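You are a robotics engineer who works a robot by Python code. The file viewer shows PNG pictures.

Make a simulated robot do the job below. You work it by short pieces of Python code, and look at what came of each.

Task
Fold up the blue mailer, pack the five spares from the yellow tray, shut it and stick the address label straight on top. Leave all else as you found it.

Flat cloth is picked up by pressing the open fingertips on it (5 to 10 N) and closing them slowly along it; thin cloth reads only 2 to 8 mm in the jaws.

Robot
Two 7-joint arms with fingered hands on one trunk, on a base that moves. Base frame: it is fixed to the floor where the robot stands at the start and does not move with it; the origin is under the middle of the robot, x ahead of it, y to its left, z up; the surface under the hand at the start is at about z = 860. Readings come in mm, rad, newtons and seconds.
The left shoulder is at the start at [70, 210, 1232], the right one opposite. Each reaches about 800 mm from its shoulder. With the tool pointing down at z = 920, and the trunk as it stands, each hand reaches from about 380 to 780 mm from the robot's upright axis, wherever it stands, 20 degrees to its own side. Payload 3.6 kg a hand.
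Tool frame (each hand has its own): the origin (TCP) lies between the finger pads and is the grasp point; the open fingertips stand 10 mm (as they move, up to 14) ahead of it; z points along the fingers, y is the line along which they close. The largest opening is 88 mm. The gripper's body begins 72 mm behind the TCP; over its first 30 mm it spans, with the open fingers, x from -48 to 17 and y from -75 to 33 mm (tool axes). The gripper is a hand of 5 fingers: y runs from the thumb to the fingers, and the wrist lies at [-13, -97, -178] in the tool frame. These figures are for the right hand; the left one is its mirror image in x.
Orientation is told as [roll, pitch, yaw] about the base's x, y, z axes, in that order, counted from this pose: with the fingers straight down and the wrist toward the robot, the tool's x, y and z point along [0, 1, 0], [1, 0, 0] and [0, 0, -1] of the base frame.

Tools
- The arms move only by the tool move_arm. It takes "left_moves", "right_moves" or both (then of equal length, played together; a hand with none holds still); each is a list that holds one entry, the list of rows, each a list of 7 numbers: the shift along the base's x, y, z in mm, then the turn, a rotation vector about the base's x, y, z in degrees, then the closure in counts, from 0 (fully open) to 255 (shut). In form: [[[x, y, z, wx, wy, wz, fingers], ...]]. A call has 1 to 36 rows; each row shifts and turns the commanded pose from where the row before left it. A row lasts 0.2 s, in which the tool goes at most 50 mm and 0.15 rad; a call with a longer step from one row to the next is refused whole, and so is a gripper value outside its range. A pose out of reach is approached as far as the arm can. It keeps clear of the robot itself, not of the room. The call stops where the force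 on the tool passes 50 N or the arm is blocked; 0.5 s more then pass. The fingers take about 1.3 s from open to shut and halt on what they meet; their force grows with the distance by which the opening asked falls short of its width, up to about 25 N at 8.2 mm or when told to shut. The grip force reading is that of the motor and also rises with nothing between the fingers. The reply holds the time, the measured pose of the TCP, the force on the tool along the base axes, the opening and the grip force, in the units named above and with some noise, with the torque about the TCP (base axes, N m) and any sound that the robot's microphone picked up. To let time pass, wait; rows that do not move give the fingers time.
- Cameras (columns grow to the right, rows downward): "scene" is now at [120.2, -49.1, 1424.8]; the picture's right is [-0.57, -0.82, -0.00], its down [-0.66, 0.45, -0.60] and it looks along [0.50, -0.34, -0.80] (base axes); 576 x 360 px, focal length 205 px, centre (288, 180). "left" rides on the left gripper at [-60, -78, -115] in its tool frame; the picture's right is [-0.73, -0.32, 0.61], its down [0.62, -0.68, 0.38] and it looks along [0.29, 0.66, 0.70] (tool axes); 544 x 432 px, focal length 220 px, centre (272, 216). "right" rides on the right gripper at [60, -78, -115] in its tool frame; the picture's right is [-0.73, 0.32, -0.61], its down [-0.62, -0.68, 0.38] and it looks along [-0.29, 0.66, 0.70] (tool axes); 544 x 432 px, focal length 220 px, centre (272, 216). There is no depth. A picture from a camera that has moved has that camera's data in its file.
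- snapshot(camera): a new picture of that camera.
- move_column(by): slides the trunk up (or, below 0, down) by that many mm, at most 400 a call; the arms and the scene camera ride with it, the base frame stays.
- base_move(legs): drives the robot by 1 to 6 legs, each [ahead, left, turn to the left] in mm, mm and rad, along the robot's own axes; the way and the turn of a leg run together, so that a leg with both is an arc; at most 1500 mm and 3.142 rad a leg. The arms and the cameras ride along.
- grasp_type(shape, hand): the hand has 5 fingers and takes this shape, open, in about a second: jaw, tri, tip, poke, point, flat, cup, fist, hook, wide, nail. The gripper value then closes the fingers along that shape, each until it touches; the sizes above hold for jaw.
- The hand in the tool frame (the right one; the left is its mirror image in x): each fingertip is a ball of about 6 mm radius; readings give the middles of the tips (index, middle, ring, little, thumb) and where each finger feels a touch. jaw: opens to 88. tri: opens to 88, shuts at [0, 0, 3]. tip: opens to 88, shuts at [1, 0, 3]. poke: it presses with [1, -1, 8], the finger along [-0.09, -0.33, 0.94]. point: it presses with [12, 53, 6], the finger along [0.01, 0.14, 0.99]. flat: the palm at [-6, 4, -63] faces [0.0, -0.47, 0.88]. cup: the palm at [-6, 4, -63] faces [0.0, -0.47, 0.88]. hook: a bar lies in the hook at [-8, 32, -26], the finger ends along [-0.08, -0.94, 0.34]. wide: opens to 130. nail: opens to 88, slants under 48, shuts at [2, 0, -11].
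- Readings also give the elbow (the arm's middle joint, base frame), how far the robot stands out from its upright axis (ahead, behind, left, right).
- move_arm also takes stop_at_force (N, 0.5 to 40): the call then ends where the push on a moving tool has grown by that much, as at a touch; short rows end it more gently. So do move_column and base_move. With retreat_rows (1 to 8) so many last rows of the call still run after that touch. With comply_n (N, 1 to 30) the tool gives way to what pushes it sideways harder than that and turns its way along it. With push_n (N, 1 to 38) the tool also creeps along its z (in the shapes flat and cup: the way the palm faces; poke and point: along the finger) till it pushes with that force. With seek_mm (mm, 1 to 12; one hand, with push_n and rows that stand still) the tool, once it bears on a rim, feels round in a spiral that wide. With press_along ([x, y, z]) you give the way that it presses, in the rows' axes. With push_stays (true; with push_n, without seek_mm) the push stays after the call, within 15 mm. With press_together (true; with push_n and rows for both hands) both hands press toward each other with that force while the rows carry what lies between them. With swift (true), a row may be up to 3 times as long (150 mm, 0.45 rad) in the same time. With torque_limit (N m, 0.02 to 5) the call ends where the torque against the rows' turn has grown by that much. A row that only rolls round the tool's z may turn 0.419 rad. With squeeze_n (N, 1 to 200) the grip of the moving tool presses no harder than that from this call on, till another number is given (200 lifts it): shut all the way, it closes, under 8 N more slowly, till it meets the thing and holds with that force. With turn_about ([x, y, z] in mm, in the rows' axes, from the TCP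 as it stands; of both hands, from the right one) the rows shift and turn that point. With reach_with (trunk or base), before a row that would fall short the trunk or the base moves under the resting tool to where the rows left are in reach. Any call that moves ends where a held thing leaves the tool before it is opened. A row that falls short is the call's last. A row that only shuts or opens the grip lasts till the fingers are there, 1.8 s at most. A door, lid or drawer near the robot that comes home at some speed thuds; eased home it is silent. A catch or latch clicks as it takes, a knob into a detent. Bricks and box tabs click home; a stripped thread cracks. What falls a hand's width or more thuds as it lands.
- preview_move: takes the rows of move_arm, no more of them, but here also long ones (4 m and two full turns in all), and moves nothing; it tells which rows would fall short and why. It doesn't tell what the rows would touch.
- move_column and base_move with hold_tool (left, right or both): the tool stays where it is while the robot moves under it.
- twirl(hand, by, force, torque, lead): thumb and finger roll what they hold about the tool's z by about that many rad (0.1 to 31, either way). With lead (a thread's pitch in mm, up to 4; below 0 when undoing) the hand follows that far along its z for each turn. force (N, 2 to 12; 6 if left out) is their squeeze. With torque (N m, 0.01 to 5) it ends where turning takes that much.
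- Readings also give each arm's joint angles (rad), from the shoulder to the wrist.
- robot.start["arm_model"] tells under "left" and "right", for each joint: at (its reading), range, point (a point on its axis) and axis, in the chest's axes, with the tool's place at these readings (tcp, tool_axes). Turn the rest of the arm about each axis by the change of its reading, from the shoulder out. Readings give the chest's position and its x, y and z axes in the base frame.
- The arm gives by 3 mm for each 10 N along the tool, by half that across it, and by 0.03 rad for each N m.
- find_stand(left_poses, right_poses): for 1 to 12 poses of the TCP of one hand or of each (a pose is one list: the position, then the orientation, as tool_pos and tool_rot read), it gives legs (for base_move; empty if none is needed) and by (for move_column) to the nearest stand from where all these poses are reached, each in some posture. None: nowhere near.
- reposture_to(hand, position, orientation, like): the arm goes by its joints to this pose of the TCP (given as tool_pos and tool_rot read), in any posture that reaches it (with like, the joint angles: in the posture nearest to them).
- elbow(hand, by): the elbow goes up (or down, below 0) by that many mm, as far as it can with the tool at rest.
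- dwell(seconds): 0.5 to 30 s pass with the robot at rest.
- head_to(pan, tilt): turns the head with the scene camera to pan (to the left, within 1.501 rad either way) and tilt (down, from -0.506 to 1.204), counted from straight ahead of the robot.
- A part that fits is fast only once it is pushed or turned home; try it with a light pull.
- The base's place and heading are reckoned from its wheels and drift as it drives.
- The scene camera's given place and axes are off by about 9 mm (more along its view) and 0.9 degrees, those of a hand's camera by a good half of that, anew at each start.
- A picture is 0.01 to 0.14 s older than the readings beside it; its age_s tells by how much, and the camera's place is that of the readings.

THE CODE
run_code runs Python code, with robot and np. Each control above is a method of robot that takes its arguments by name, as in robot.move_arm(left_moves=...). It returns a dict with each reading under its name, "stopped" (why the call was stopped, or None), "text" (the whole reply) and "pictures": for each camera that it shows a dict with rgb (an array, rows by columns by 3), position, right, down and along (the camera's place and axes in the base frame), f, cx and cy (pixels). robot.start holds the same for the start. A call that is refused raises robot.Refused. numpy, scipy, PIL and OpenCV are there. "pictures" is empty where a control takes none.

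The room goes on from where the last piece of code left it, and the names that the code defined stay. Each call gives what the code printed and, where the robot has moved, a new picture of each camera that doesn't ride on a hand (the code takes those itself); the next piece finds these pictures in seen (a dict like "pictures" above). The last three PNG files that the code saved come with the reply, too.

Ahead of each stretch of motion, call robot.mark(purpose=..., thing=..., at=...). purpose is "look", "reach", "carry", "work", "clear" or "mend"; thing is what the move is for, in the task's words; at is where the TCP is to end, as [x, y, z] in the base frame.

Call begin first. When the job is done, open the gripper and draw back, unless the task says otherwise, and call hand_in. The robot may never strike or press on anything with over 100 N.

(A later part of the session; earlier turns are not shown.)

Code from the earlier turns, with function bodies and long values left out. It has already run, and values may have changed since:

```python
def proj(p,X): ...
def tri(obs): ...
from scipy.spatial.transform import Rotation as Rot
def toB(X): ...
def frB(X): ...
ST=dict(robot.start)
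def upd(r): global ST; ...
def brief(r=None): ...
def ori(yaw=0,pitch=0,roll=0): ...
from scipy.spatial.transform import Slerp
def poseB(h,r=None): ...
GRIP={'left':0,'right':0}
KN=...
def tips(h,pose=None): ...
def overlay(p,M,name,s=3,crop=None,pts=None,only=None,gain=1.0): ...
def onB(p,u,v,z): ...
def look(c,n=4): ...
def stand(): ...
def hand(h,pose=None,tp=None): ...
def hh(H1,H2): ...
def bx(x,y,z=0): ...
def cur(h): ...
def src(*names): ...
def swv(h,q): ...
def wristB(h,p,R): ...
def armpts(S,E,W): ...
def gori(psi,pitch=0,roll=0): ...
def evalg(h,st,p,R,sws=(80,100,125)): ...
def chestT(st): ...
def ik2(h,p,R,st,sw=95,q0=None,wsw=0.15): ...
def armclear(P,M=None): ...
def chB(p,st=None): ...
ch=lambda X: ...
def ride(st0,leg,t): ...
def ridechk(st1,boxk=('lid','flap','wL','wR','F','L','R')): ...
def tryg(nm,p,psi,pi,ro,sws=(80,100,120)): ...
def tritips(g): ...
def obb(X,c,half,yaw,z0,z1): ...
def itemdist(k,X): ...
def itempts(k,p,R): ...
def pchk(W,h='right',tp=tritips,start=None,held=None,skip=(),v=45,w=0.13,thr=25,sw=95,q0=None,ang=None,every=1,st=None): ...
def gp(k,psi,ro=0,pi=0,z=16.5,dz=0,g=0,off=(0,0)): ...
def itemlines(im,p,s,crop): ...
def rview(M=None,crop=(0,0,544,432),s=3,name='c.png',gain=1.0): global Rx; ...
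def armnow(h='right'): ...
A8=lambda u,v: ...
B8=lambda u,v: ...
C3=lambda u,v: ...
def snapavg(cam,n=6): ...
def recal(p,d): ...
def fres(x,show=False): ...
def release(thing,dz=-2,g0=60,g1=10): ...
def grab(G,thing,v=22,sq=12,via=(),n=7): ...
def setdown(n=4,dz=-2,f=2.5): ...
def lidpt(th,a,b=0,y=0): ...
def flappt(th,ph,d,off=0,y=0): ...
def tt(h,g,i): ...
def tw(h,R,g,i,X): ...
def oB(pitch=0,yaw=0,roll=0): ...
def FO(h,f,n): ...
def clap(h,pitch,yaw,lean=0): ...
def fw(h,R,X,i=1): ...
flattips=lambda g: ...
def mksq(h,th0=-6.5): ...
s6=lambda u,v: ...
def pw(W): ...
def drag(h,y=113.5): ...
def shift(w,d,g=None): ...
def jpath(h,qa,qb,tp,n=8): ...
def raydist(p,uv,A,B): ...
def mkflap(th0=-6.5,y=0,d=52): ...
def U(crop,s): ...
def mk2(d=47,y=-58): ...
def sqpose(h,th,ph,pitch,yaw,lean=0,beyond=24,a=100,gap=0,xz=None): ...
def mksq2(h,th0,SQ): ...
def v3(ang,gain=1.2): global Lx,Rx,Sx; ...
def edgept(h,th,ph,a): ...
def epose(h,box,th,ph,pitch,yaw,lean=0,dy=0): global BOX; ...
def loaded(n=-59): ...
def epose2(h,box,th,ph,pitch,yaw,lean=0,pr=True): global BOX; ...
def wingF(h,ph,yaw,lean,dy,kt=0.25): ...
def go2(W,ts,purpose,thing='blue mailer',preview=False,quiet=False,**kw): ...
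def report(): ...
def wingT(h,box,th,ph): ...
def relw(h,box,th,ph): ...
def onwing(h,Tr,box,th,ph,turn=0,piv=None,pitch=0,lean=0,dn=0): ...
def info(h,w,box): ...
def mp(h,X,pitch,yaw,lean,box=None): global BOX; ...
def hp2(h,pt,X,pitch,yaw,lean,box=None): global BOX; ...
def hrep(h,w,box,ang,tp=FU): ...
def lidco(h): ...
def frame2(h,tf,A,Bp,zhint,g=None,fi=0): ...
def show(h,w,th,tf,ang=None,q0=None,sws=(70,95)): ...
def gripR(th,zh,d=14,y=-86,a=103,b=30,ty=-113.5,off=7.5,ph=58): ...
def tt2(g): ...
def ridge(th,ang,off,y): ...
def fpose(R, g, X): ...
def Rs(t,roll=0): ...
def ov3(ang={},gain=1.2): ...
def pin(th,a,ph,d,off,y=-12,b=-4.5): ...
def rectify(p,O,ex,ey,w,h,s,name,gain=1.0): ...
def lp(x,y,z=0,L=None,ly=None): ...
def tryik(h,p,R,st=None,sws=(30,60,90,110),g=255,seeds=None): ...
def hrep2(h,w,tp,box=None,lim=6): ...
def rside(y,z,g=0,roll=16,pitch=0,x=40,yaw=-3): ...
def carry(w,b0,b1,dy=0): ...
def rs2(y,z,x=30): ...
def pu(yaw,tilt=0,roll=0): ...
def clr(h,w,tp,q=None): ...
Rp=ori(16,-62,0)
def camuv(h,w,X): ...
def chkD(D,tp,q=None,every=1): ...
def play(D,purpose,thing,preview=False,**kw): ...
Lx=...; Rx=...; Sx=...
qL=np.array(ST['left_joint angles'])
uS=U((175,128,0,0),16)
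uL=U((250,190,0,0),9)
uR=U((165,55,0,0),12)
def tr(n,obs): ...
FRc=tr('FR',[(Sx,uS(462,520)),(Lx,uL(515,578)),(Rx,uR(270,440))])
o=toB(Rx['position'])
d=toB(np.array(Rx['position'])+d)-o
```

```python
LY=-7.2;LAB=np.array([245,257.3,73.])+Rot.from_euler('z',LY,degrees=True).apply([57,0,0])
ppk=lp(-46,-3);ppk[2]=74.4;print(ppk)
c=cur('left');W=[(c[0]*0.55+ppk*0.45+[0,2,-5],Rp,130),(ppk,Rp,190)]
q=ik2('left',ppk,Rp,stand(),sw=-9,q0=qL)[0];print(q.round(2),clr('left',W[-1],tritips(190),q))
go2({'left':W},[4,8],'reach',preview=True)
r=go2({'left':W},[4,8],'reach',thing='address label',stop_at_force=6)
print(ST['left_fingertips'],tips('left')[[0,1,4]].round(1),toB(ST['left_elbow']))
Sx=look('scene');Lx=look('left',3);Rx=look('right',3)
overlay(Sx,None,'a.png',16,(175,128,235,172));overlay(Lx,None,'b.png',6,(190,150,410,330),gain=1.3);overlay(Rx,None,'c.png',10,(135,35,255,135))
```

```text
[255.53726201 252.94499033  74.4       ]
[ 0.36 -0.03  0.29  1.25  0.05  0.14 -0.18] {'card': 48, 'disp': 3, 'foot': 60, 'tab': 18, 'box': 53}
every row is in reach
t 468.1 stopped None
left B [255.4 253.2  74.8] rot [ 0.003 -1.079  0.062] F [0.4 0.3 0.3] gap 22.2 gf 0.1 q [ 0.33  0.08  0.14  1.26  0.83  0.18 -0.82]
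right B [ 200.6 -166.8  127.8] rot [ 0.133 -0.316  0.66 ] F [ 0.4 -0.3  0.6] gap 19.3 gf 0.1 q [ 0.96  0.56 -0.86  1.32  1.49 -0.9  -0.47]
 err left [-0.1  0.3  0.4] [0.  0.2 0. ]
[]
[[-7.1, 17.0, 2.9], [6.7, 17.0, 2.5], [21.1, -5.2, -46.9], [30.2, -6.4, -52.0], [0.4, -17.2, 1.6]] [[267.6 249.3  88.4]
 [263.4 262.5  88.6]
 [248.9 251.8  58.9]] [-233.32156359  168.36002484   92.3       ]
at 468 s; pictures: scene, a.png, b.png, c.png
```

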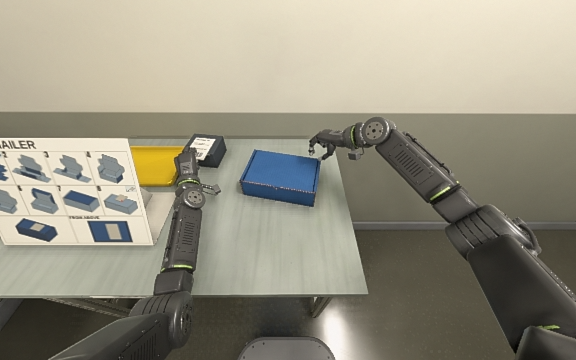

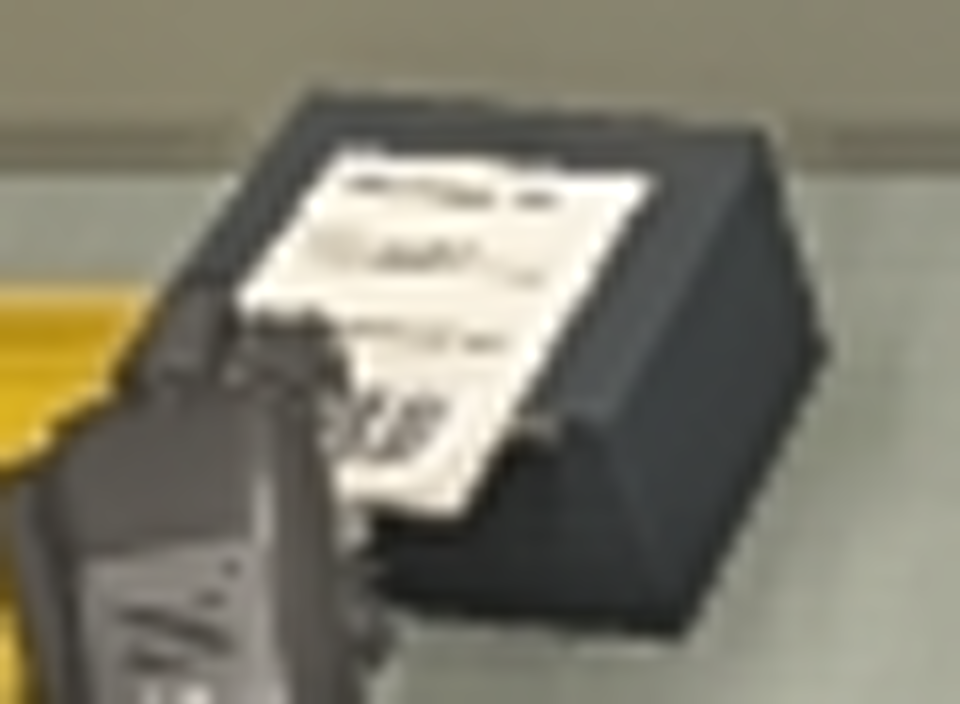

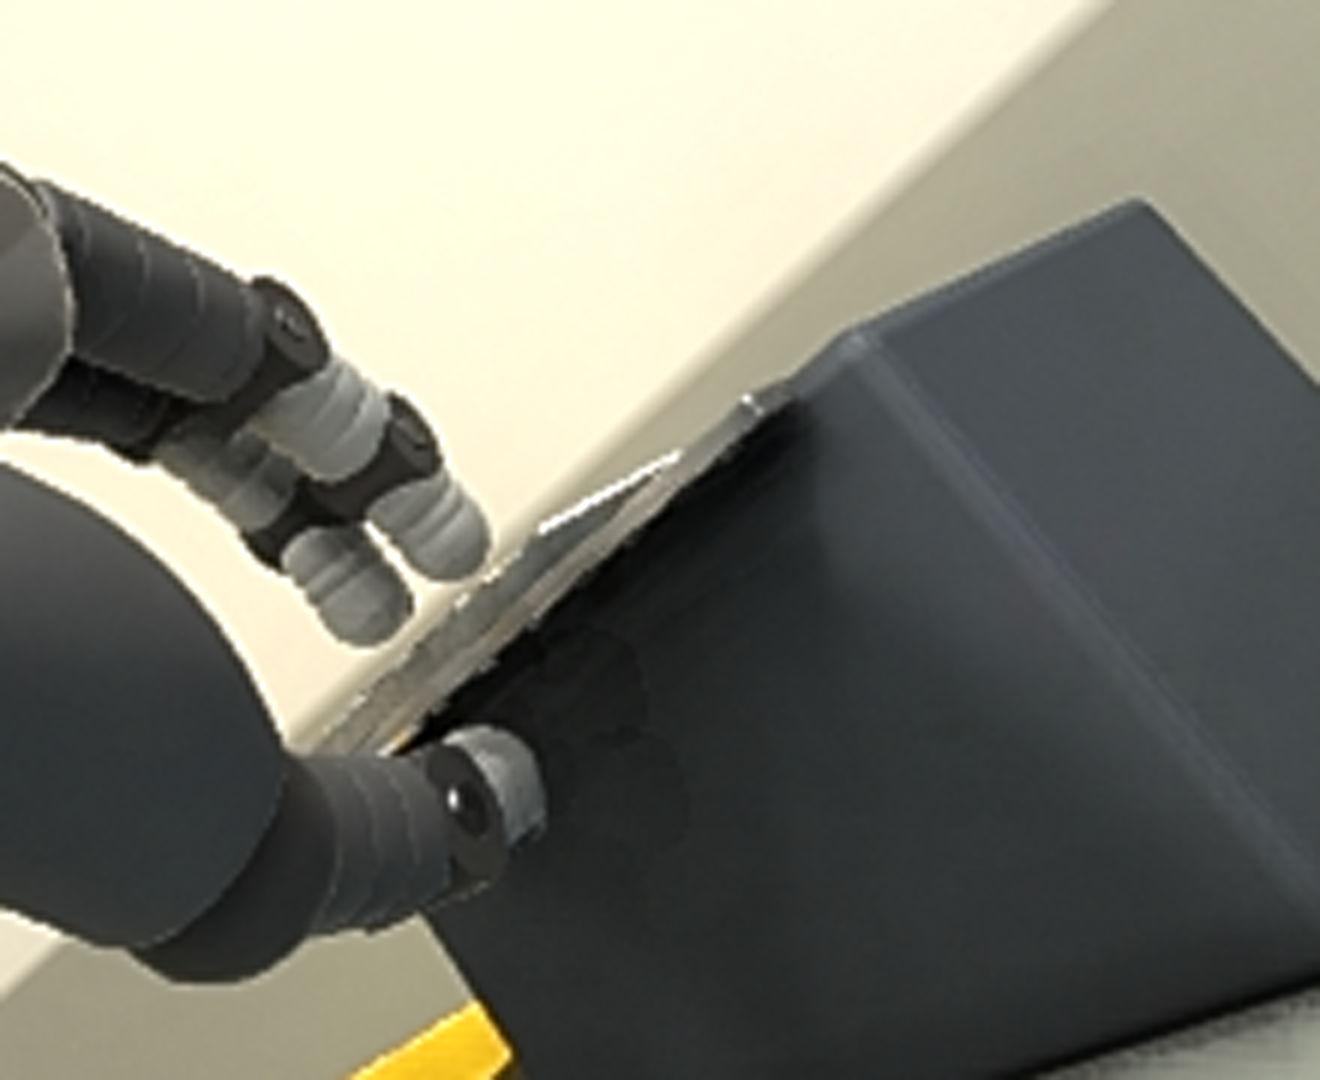

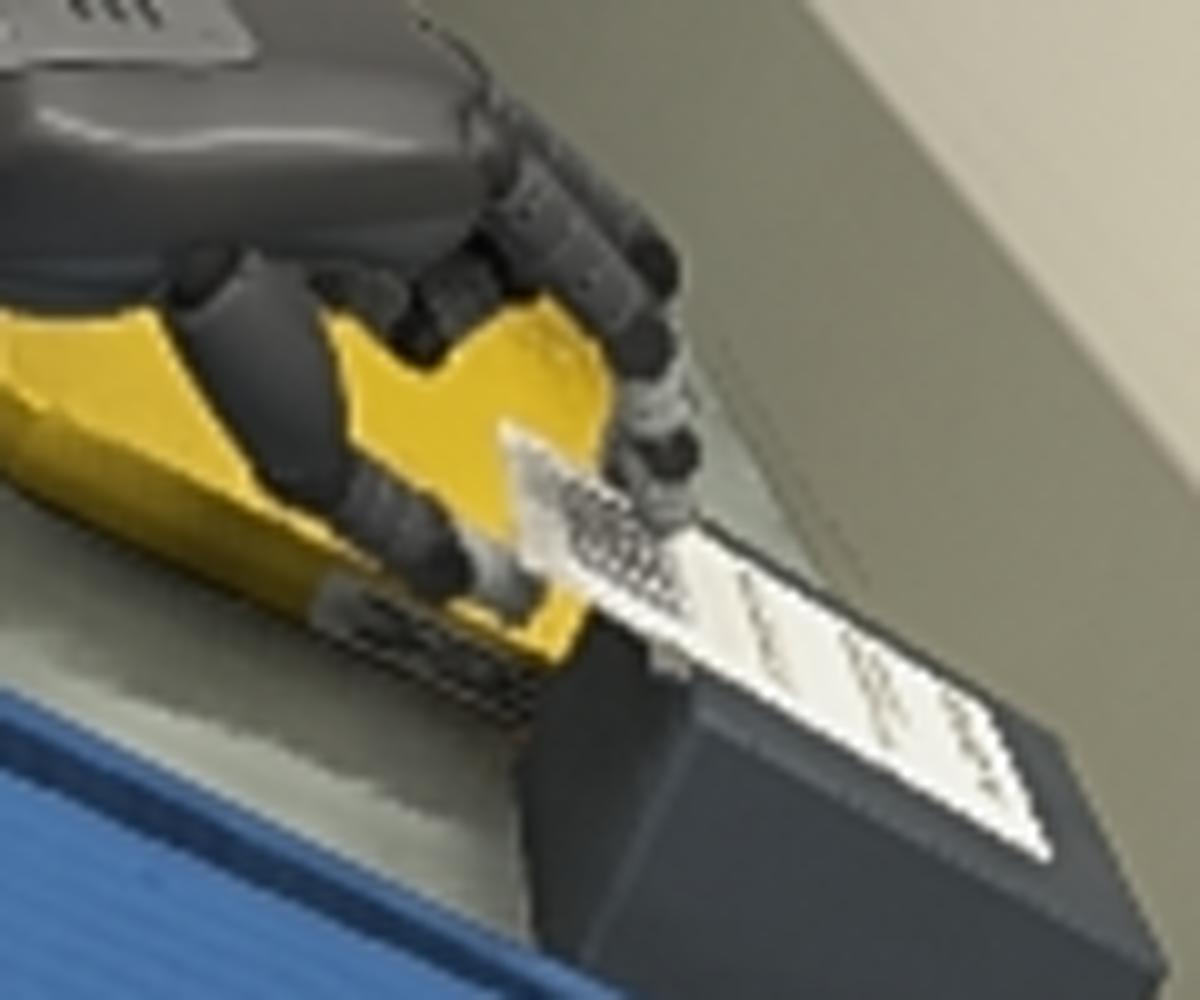

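```python
robot.mark(purpose='reach',thing='address label',at=[float(x) for x in frB(poseB('left')[0])])
r=upd(robot.move_arm(left_moves=[[[0,0,0,0,0,0,g] for g in(225,255,255,255,255)]],squeeze_n=15));GRIP['left']=255;brief(r)
print(ST['left_fingertips'],[l for l in r['text'].split('\n') if not any(l.startswith(k) for k in KN) and 'allow' not in l])
def lv(cS=(175,128,235,172),cR=(135,35,255,135),sS=16,sR=10):
    global Sx,Lx,Rx
    Sx=look('scene');Lx=look('left',3);Rx=look('right',3)
    overlay(Sx,None,'a.png',sS,cS);overlay(Lx,None,'b.png',6,(190,150,410,330),gain=1.3);overlay(Rx,None,'c.png',sR,cR)
lv()
```

```text
t 470.3 stopped None
left B [255.8 255.8  77.5] rot [ 0.002 -1.088  0.065] F [0.7 1.9 7.2] gap 0.0 gf 15.0 q [ 0.34  0.08  0.14  1.26  0.83  0.18 -0.81]
right B [ 200.  -166.7  128.1] rot [ 0.132 -0.317  0.664] F [-0.4  0.2  0.4] gap 19.3 gf 0.2 q [ 0.96  0.56 -0.86  1.32  1.49 -0.9  -0.48]
[[-8.3, 6.0, 3.4], [3.5, 7.6, 3.9], [19.7, -5.9, -51.5], [29.8, -6.7, -56.3], [-1.0, -2.8, 0.5]] ['left_mean force: [0.36, 0.64, 2.28]', 'left_touch: [[-7.7, 2.2, 3.9], [0.5, 3.3, 8.8], -, -, [-1.0, -0.9, -3.3]]', 'right_mean force: [0.04, 0.08, -0.02]']
at 470 s; pictures: scene, a.png, b.png, c.png
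```

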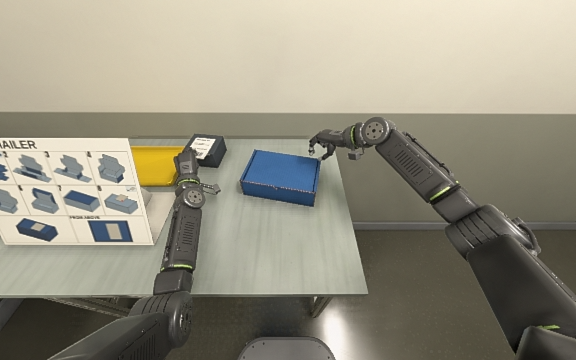

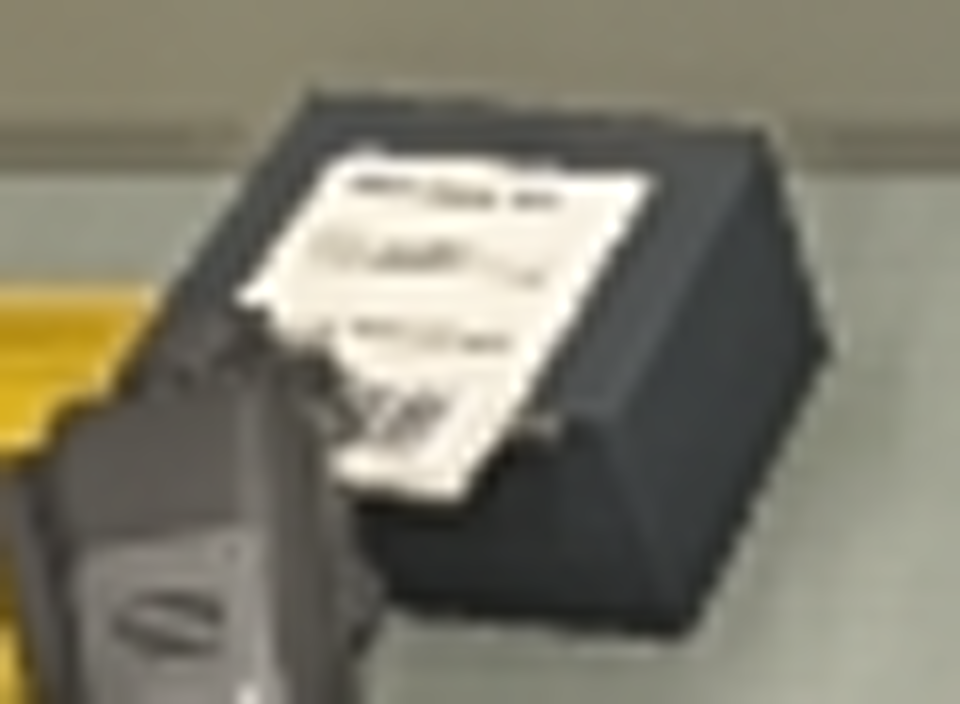

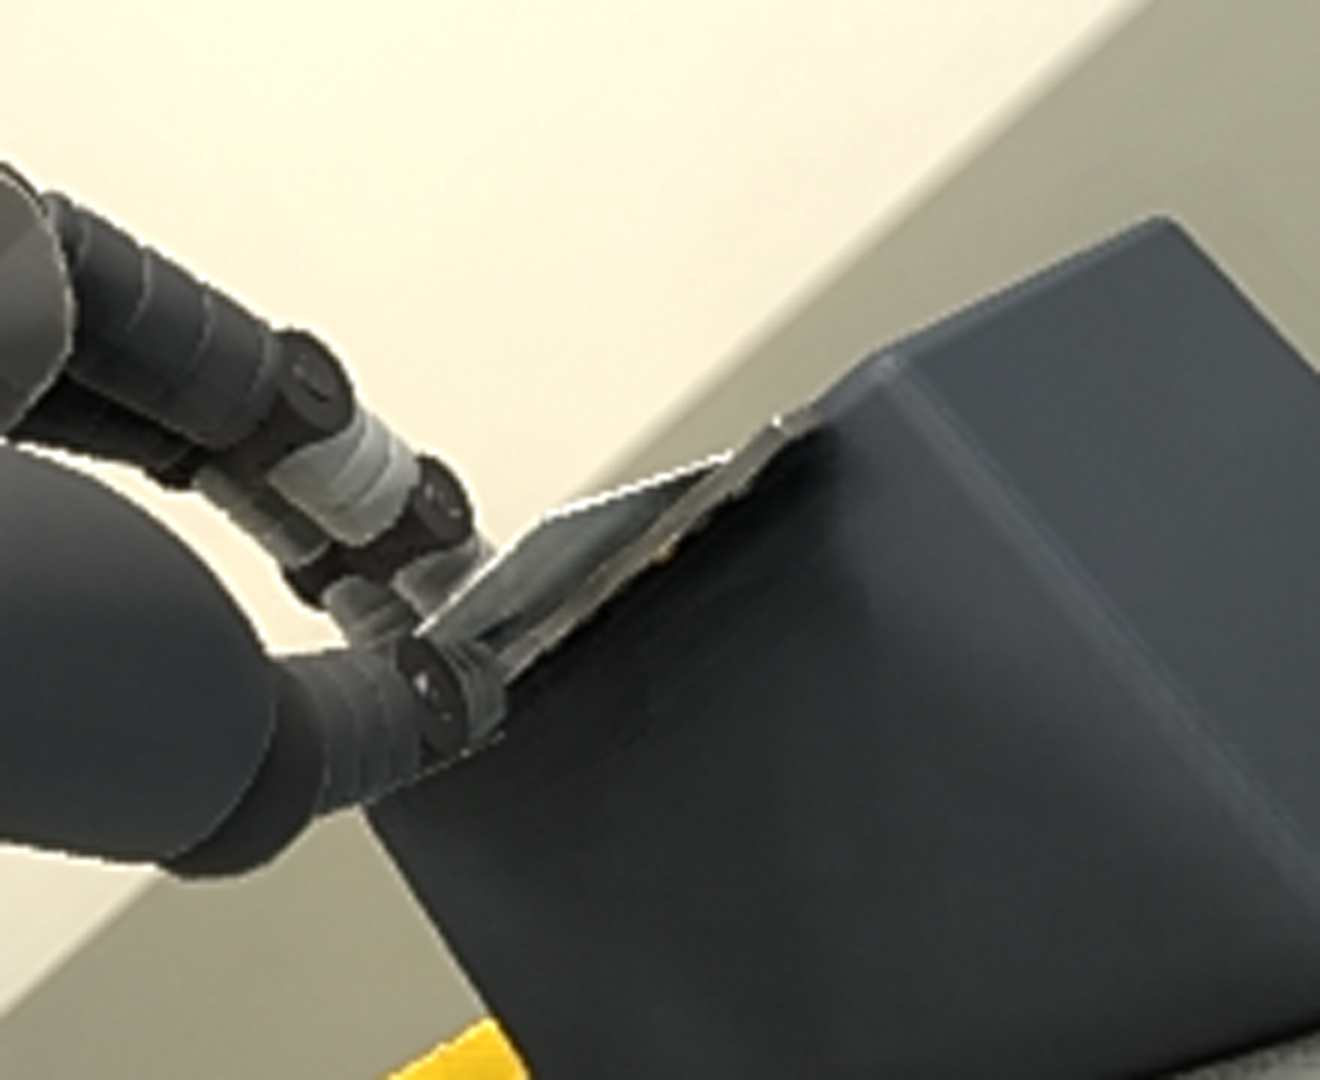

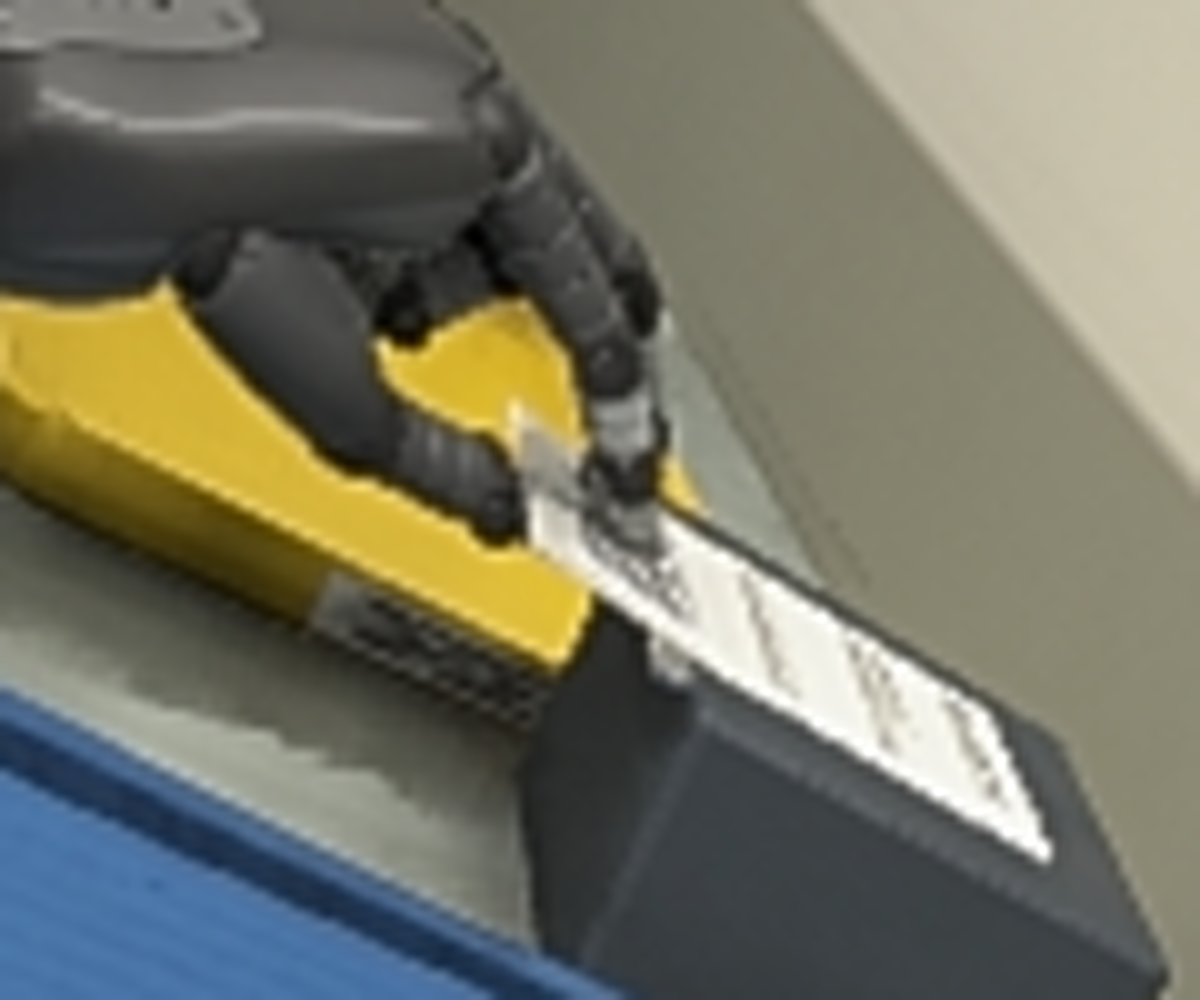

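```python
c=cur('left');dl=lambda x,z:Rot.from_euler('z',LY,degrees=True).apply([x,0,z])
W=[(c[0]+dl(-1,7),c[1],255),(c[0]+dl(-6,20),c[1],255),(c[0]+dl(-14,34),c[1],255)]
r=go2({'left':W},[3,6,9],'carry',thing='address label',stop_at_force=6)
print(ST['left_fingertips']);lv(cS=(172,120,236,172),cR=(135,20,255,130),sS=16,sR=10)
```

```text
t 472.7 stopped None
left B [241.8 255.8 108.7] rot [ 0.002 -1.081  0.065] F [ 0.4 -0.  -0.7] gap 0.0 gf 15.2 q [ 0.32 -0.05  0.3   1.44  0.78 -0.   -0.91]
right B [ 200.5 -167.   127.9] rot [ 0.134 -0.314  0.662] F [-0.5 -0.4 -0.9] gap 19.3 gf 0.0 q [ 0.96  0.56 -0.86  1.32  1.49 -0.9  -0.48]
 err left [-0.1 -1.7 -2.8] [-0.1  0.4  0. ]
['left_touch: [[-7.0, 0.6, 3.4], [4.4, -0.6, 1.2], -, -, [-1.2, -0.7, 2.1]]']
[[-7.8, 3.9, 3.7], [5.1, 4.6, 1.8], [20.4, -3.6, -55.0], [30.6, -5.0, -59.2], [-1.0, -2.8, 0.5]]
at 473 s; pictures: scene, a.png, b.png, c.png
```

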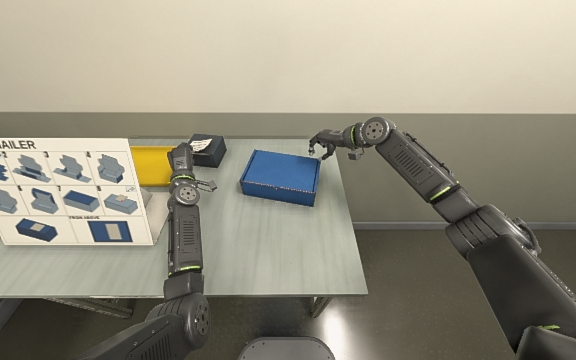

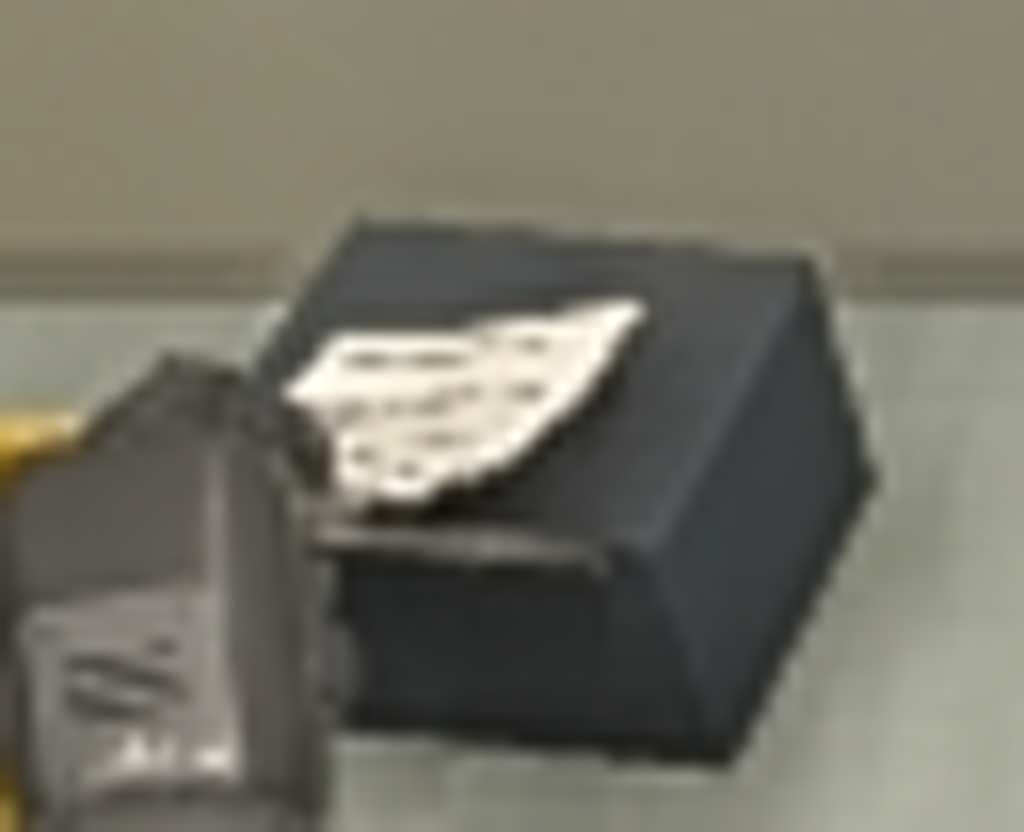

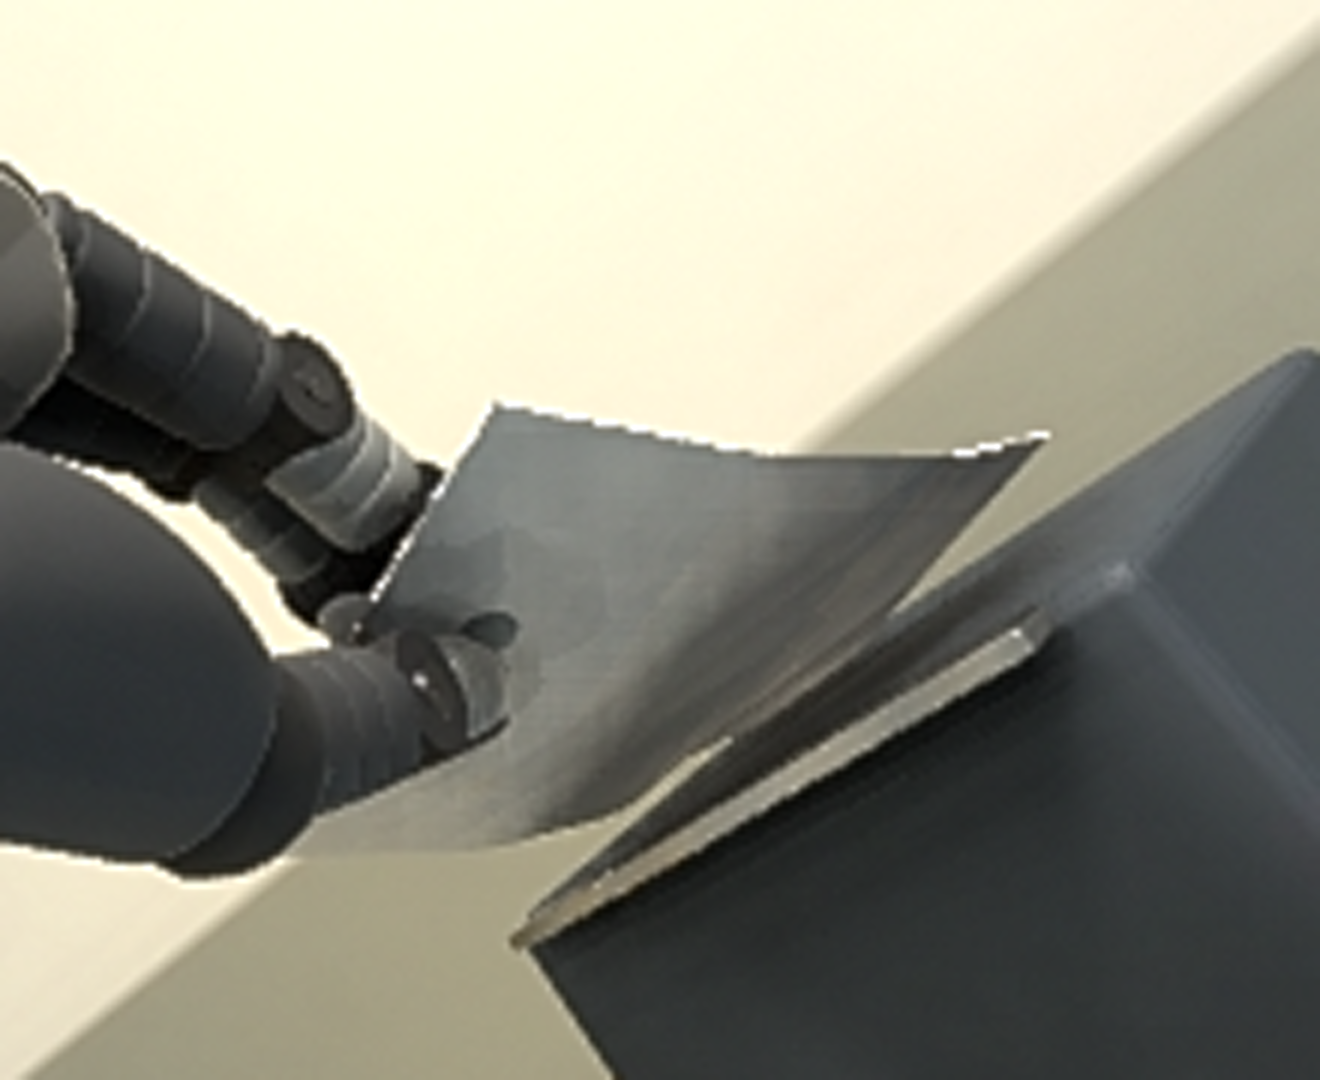

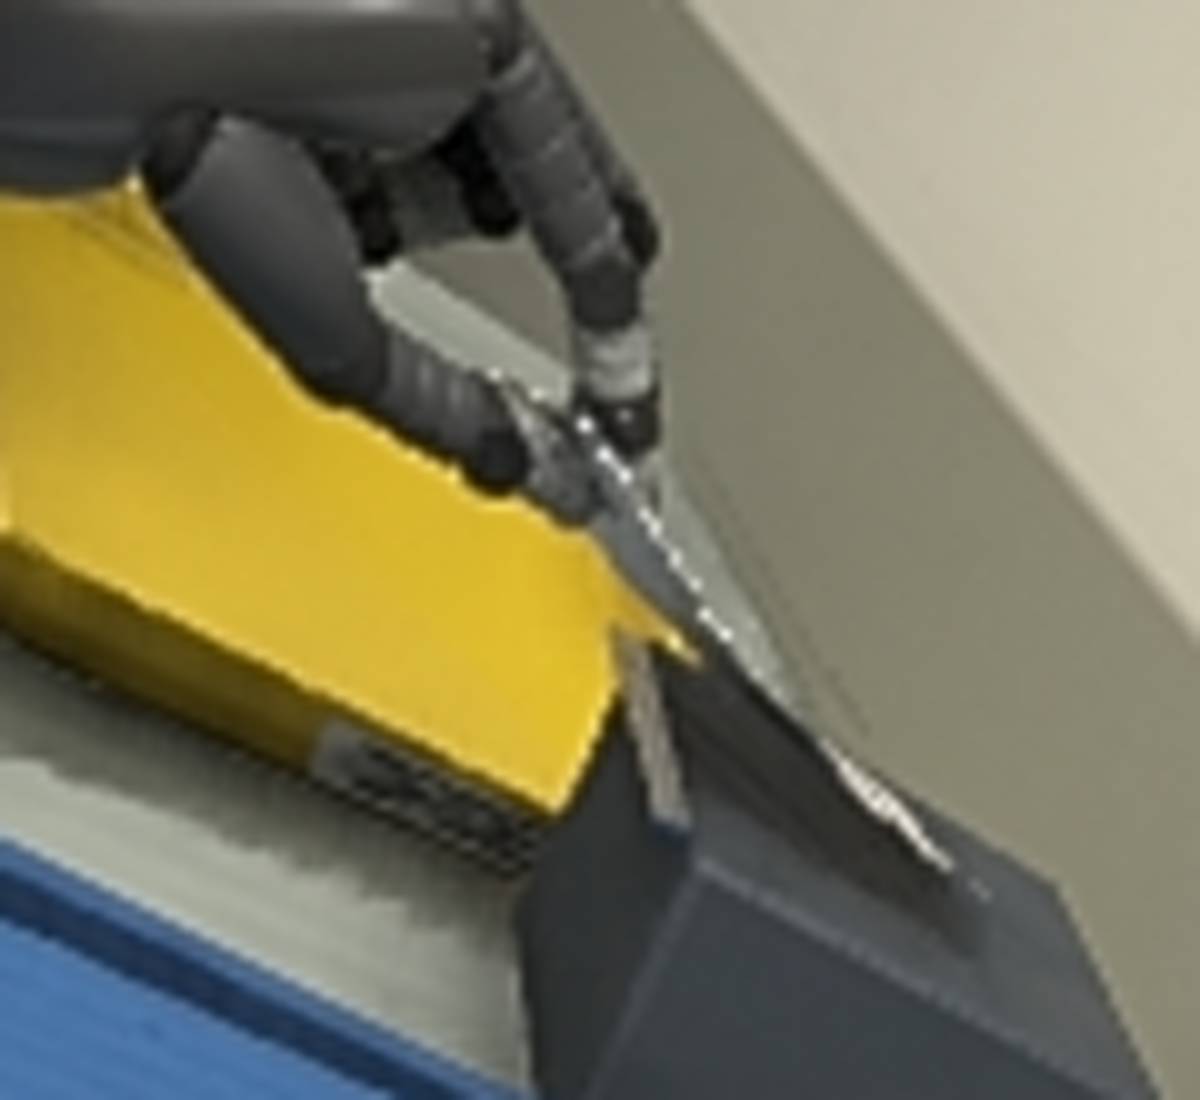

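```python
c=cur('left');Rh=ori(16+7.2-12,-66,0);ph=bx(-48,-10,190);slh=Slerp([0,1],Rot.from_matrix([c[1],Rh]))
W=[(c[0]+dl(-8,45),slh(.15).as_matrix(),255),(np.array([205,200,192.]),slh(.45).as_matrix(),255),(np.array([165,60,198.]),slh(.8).as_matrix(),255),(ph,Rh,255)]
ts=[3,7,12,17]
D=go2({'left':W},ts,'carry',preview=True);chkD(D,{'left':None},every=2)
HRn=hand('right',cur('right'),tritips(200));print(hh(hand('left',W[-1],tritips(255)),HRn))
for sw in(-10,20,50):
    q,e,mg,P=ik2('left',ph,Rh,stand(),sw=sw,q0=np.array([0.3,0,-0.6,1.5,1.8,1.0,-1.5]));print(q.round(2),round(e),np.round(mg,2),round(swv('left',q)[0]))
```

```text
every row is in reach
left 0 [242. 256. 109.] s0 a0.000 {'card': 40, 'disp': 15, 'foot': 85, 'tab': 57, 'box': 60}
left 2 [239. 257. 132.] s15 a0.005 {'card': 35, 'disp': 38, 'foot': 102, 'tab': 79, 'box': 69}
left 4 [231. 255. 161.] s14 a0.008 {'card': 33, 'disp': 68, 'foot': 125, 'tab': 106, 'box': 85}
left 6 [215. 224. 185.] s24 a0.009 {'card': 65, 'disp': 95, 'foot': 159, 'tab': 128, 'box': 92}
left 8 [197. 179. 194.] s25 a0.009 {'card': 96, 'disp': 113, 'foot': 189, 'tab': 135, 'box': 97}
left 10 [179. 114. 197.] s35 a0.009 {'card': 153, 'disp': 151, 'foot': 234, 'tab': 136, 'box': 102}
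left 12 [163.  52. 198.] s30 a0.007 {'card': 213, 'disp': 196, 'foot': 282, 'tab': 134, 'box': 102}
left 14 [150.  -1. 197.] s27 a0.005 {'card': 265, 'disp': 239, 'foot': 325, 'tab': 132, 'box': 101}
left 16 [141. -46. 195.] s21 a0.004 {'card': 310, 'disp': 277, 'foot': 363, 'tab': 129, 'box': 98}
(101, 'cam', 'cam')
[ 0.19 -0.13 -0.64  1.78  1.67  0.83 -1.95] 0 [0.27 2.  ] 1
[ 0.36  0.06 -0.85  1.78  1.84  1.1  -1.9 ] 0 [0.32 6.  ] 20
[ 0.4   0.09 -0.9   1.78  1.88  1.15 -1.88] 0 [0.27 6.  ] 24
at 473 s; pictures: scene
```

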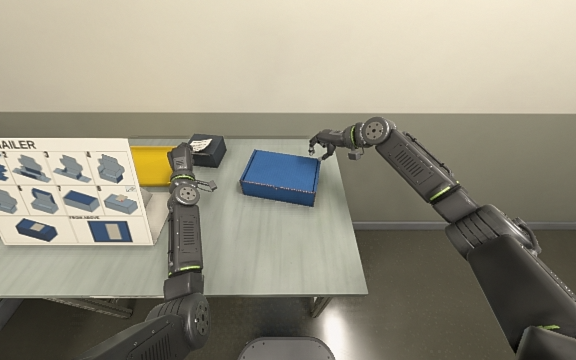

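```python
W[0]=(W[0][0]+[0,-8,3],W[0][1],255)
r=go2({'left':W},ts,'carry',thing='address label')
print(ST['left_fingertips'])
Sx=look('scene');Lx=look('left',3);Rx=look('right',3)
overlay(Sx,None,'a.png',11,(225,115,345,215));overlay(Lx,None,'b.png',3,gain=1.3);overlay(Rx,None,'c.png',3)
```

```text
t 477.8 stopped None
left B [140.  -58.6 193.5] rot [-0.004 -1.153 -0.02 ] F [-0.2  0.9 -0.4] gap 0.0 gf 14.8 q [ 0.38  0.08 -0.87  1.78  1.86  1.12 -1.89]
right B [ 200.5 -167.5  127.8] rot [ 0.134 -0.314  0.662] F [-0.   0.5  0.7] gap 19.3 gf 0.1 q [ 0.96  0.56 -0.86  1.32  1.49 -0.9  -0.48]
 err left [ 1.  -1.8 -0.3] [-0.1 -0.1 -0.3]
['left_touch: [[-8.1, 1.0, 3.0], [4.6, -0.3, 2.0], -, -, [-1.3, 0.2, 1.9]]']
[[-7.8, 3.9, 3.7], [4.7, 2.3, 3.3], [20.4, -3.6, -55.0], [30.6, -5.0, -59.2], [-1.0, -2.8, 0.5]]
at 478 s; pictures: scene, a.png, b.png, c.png
```

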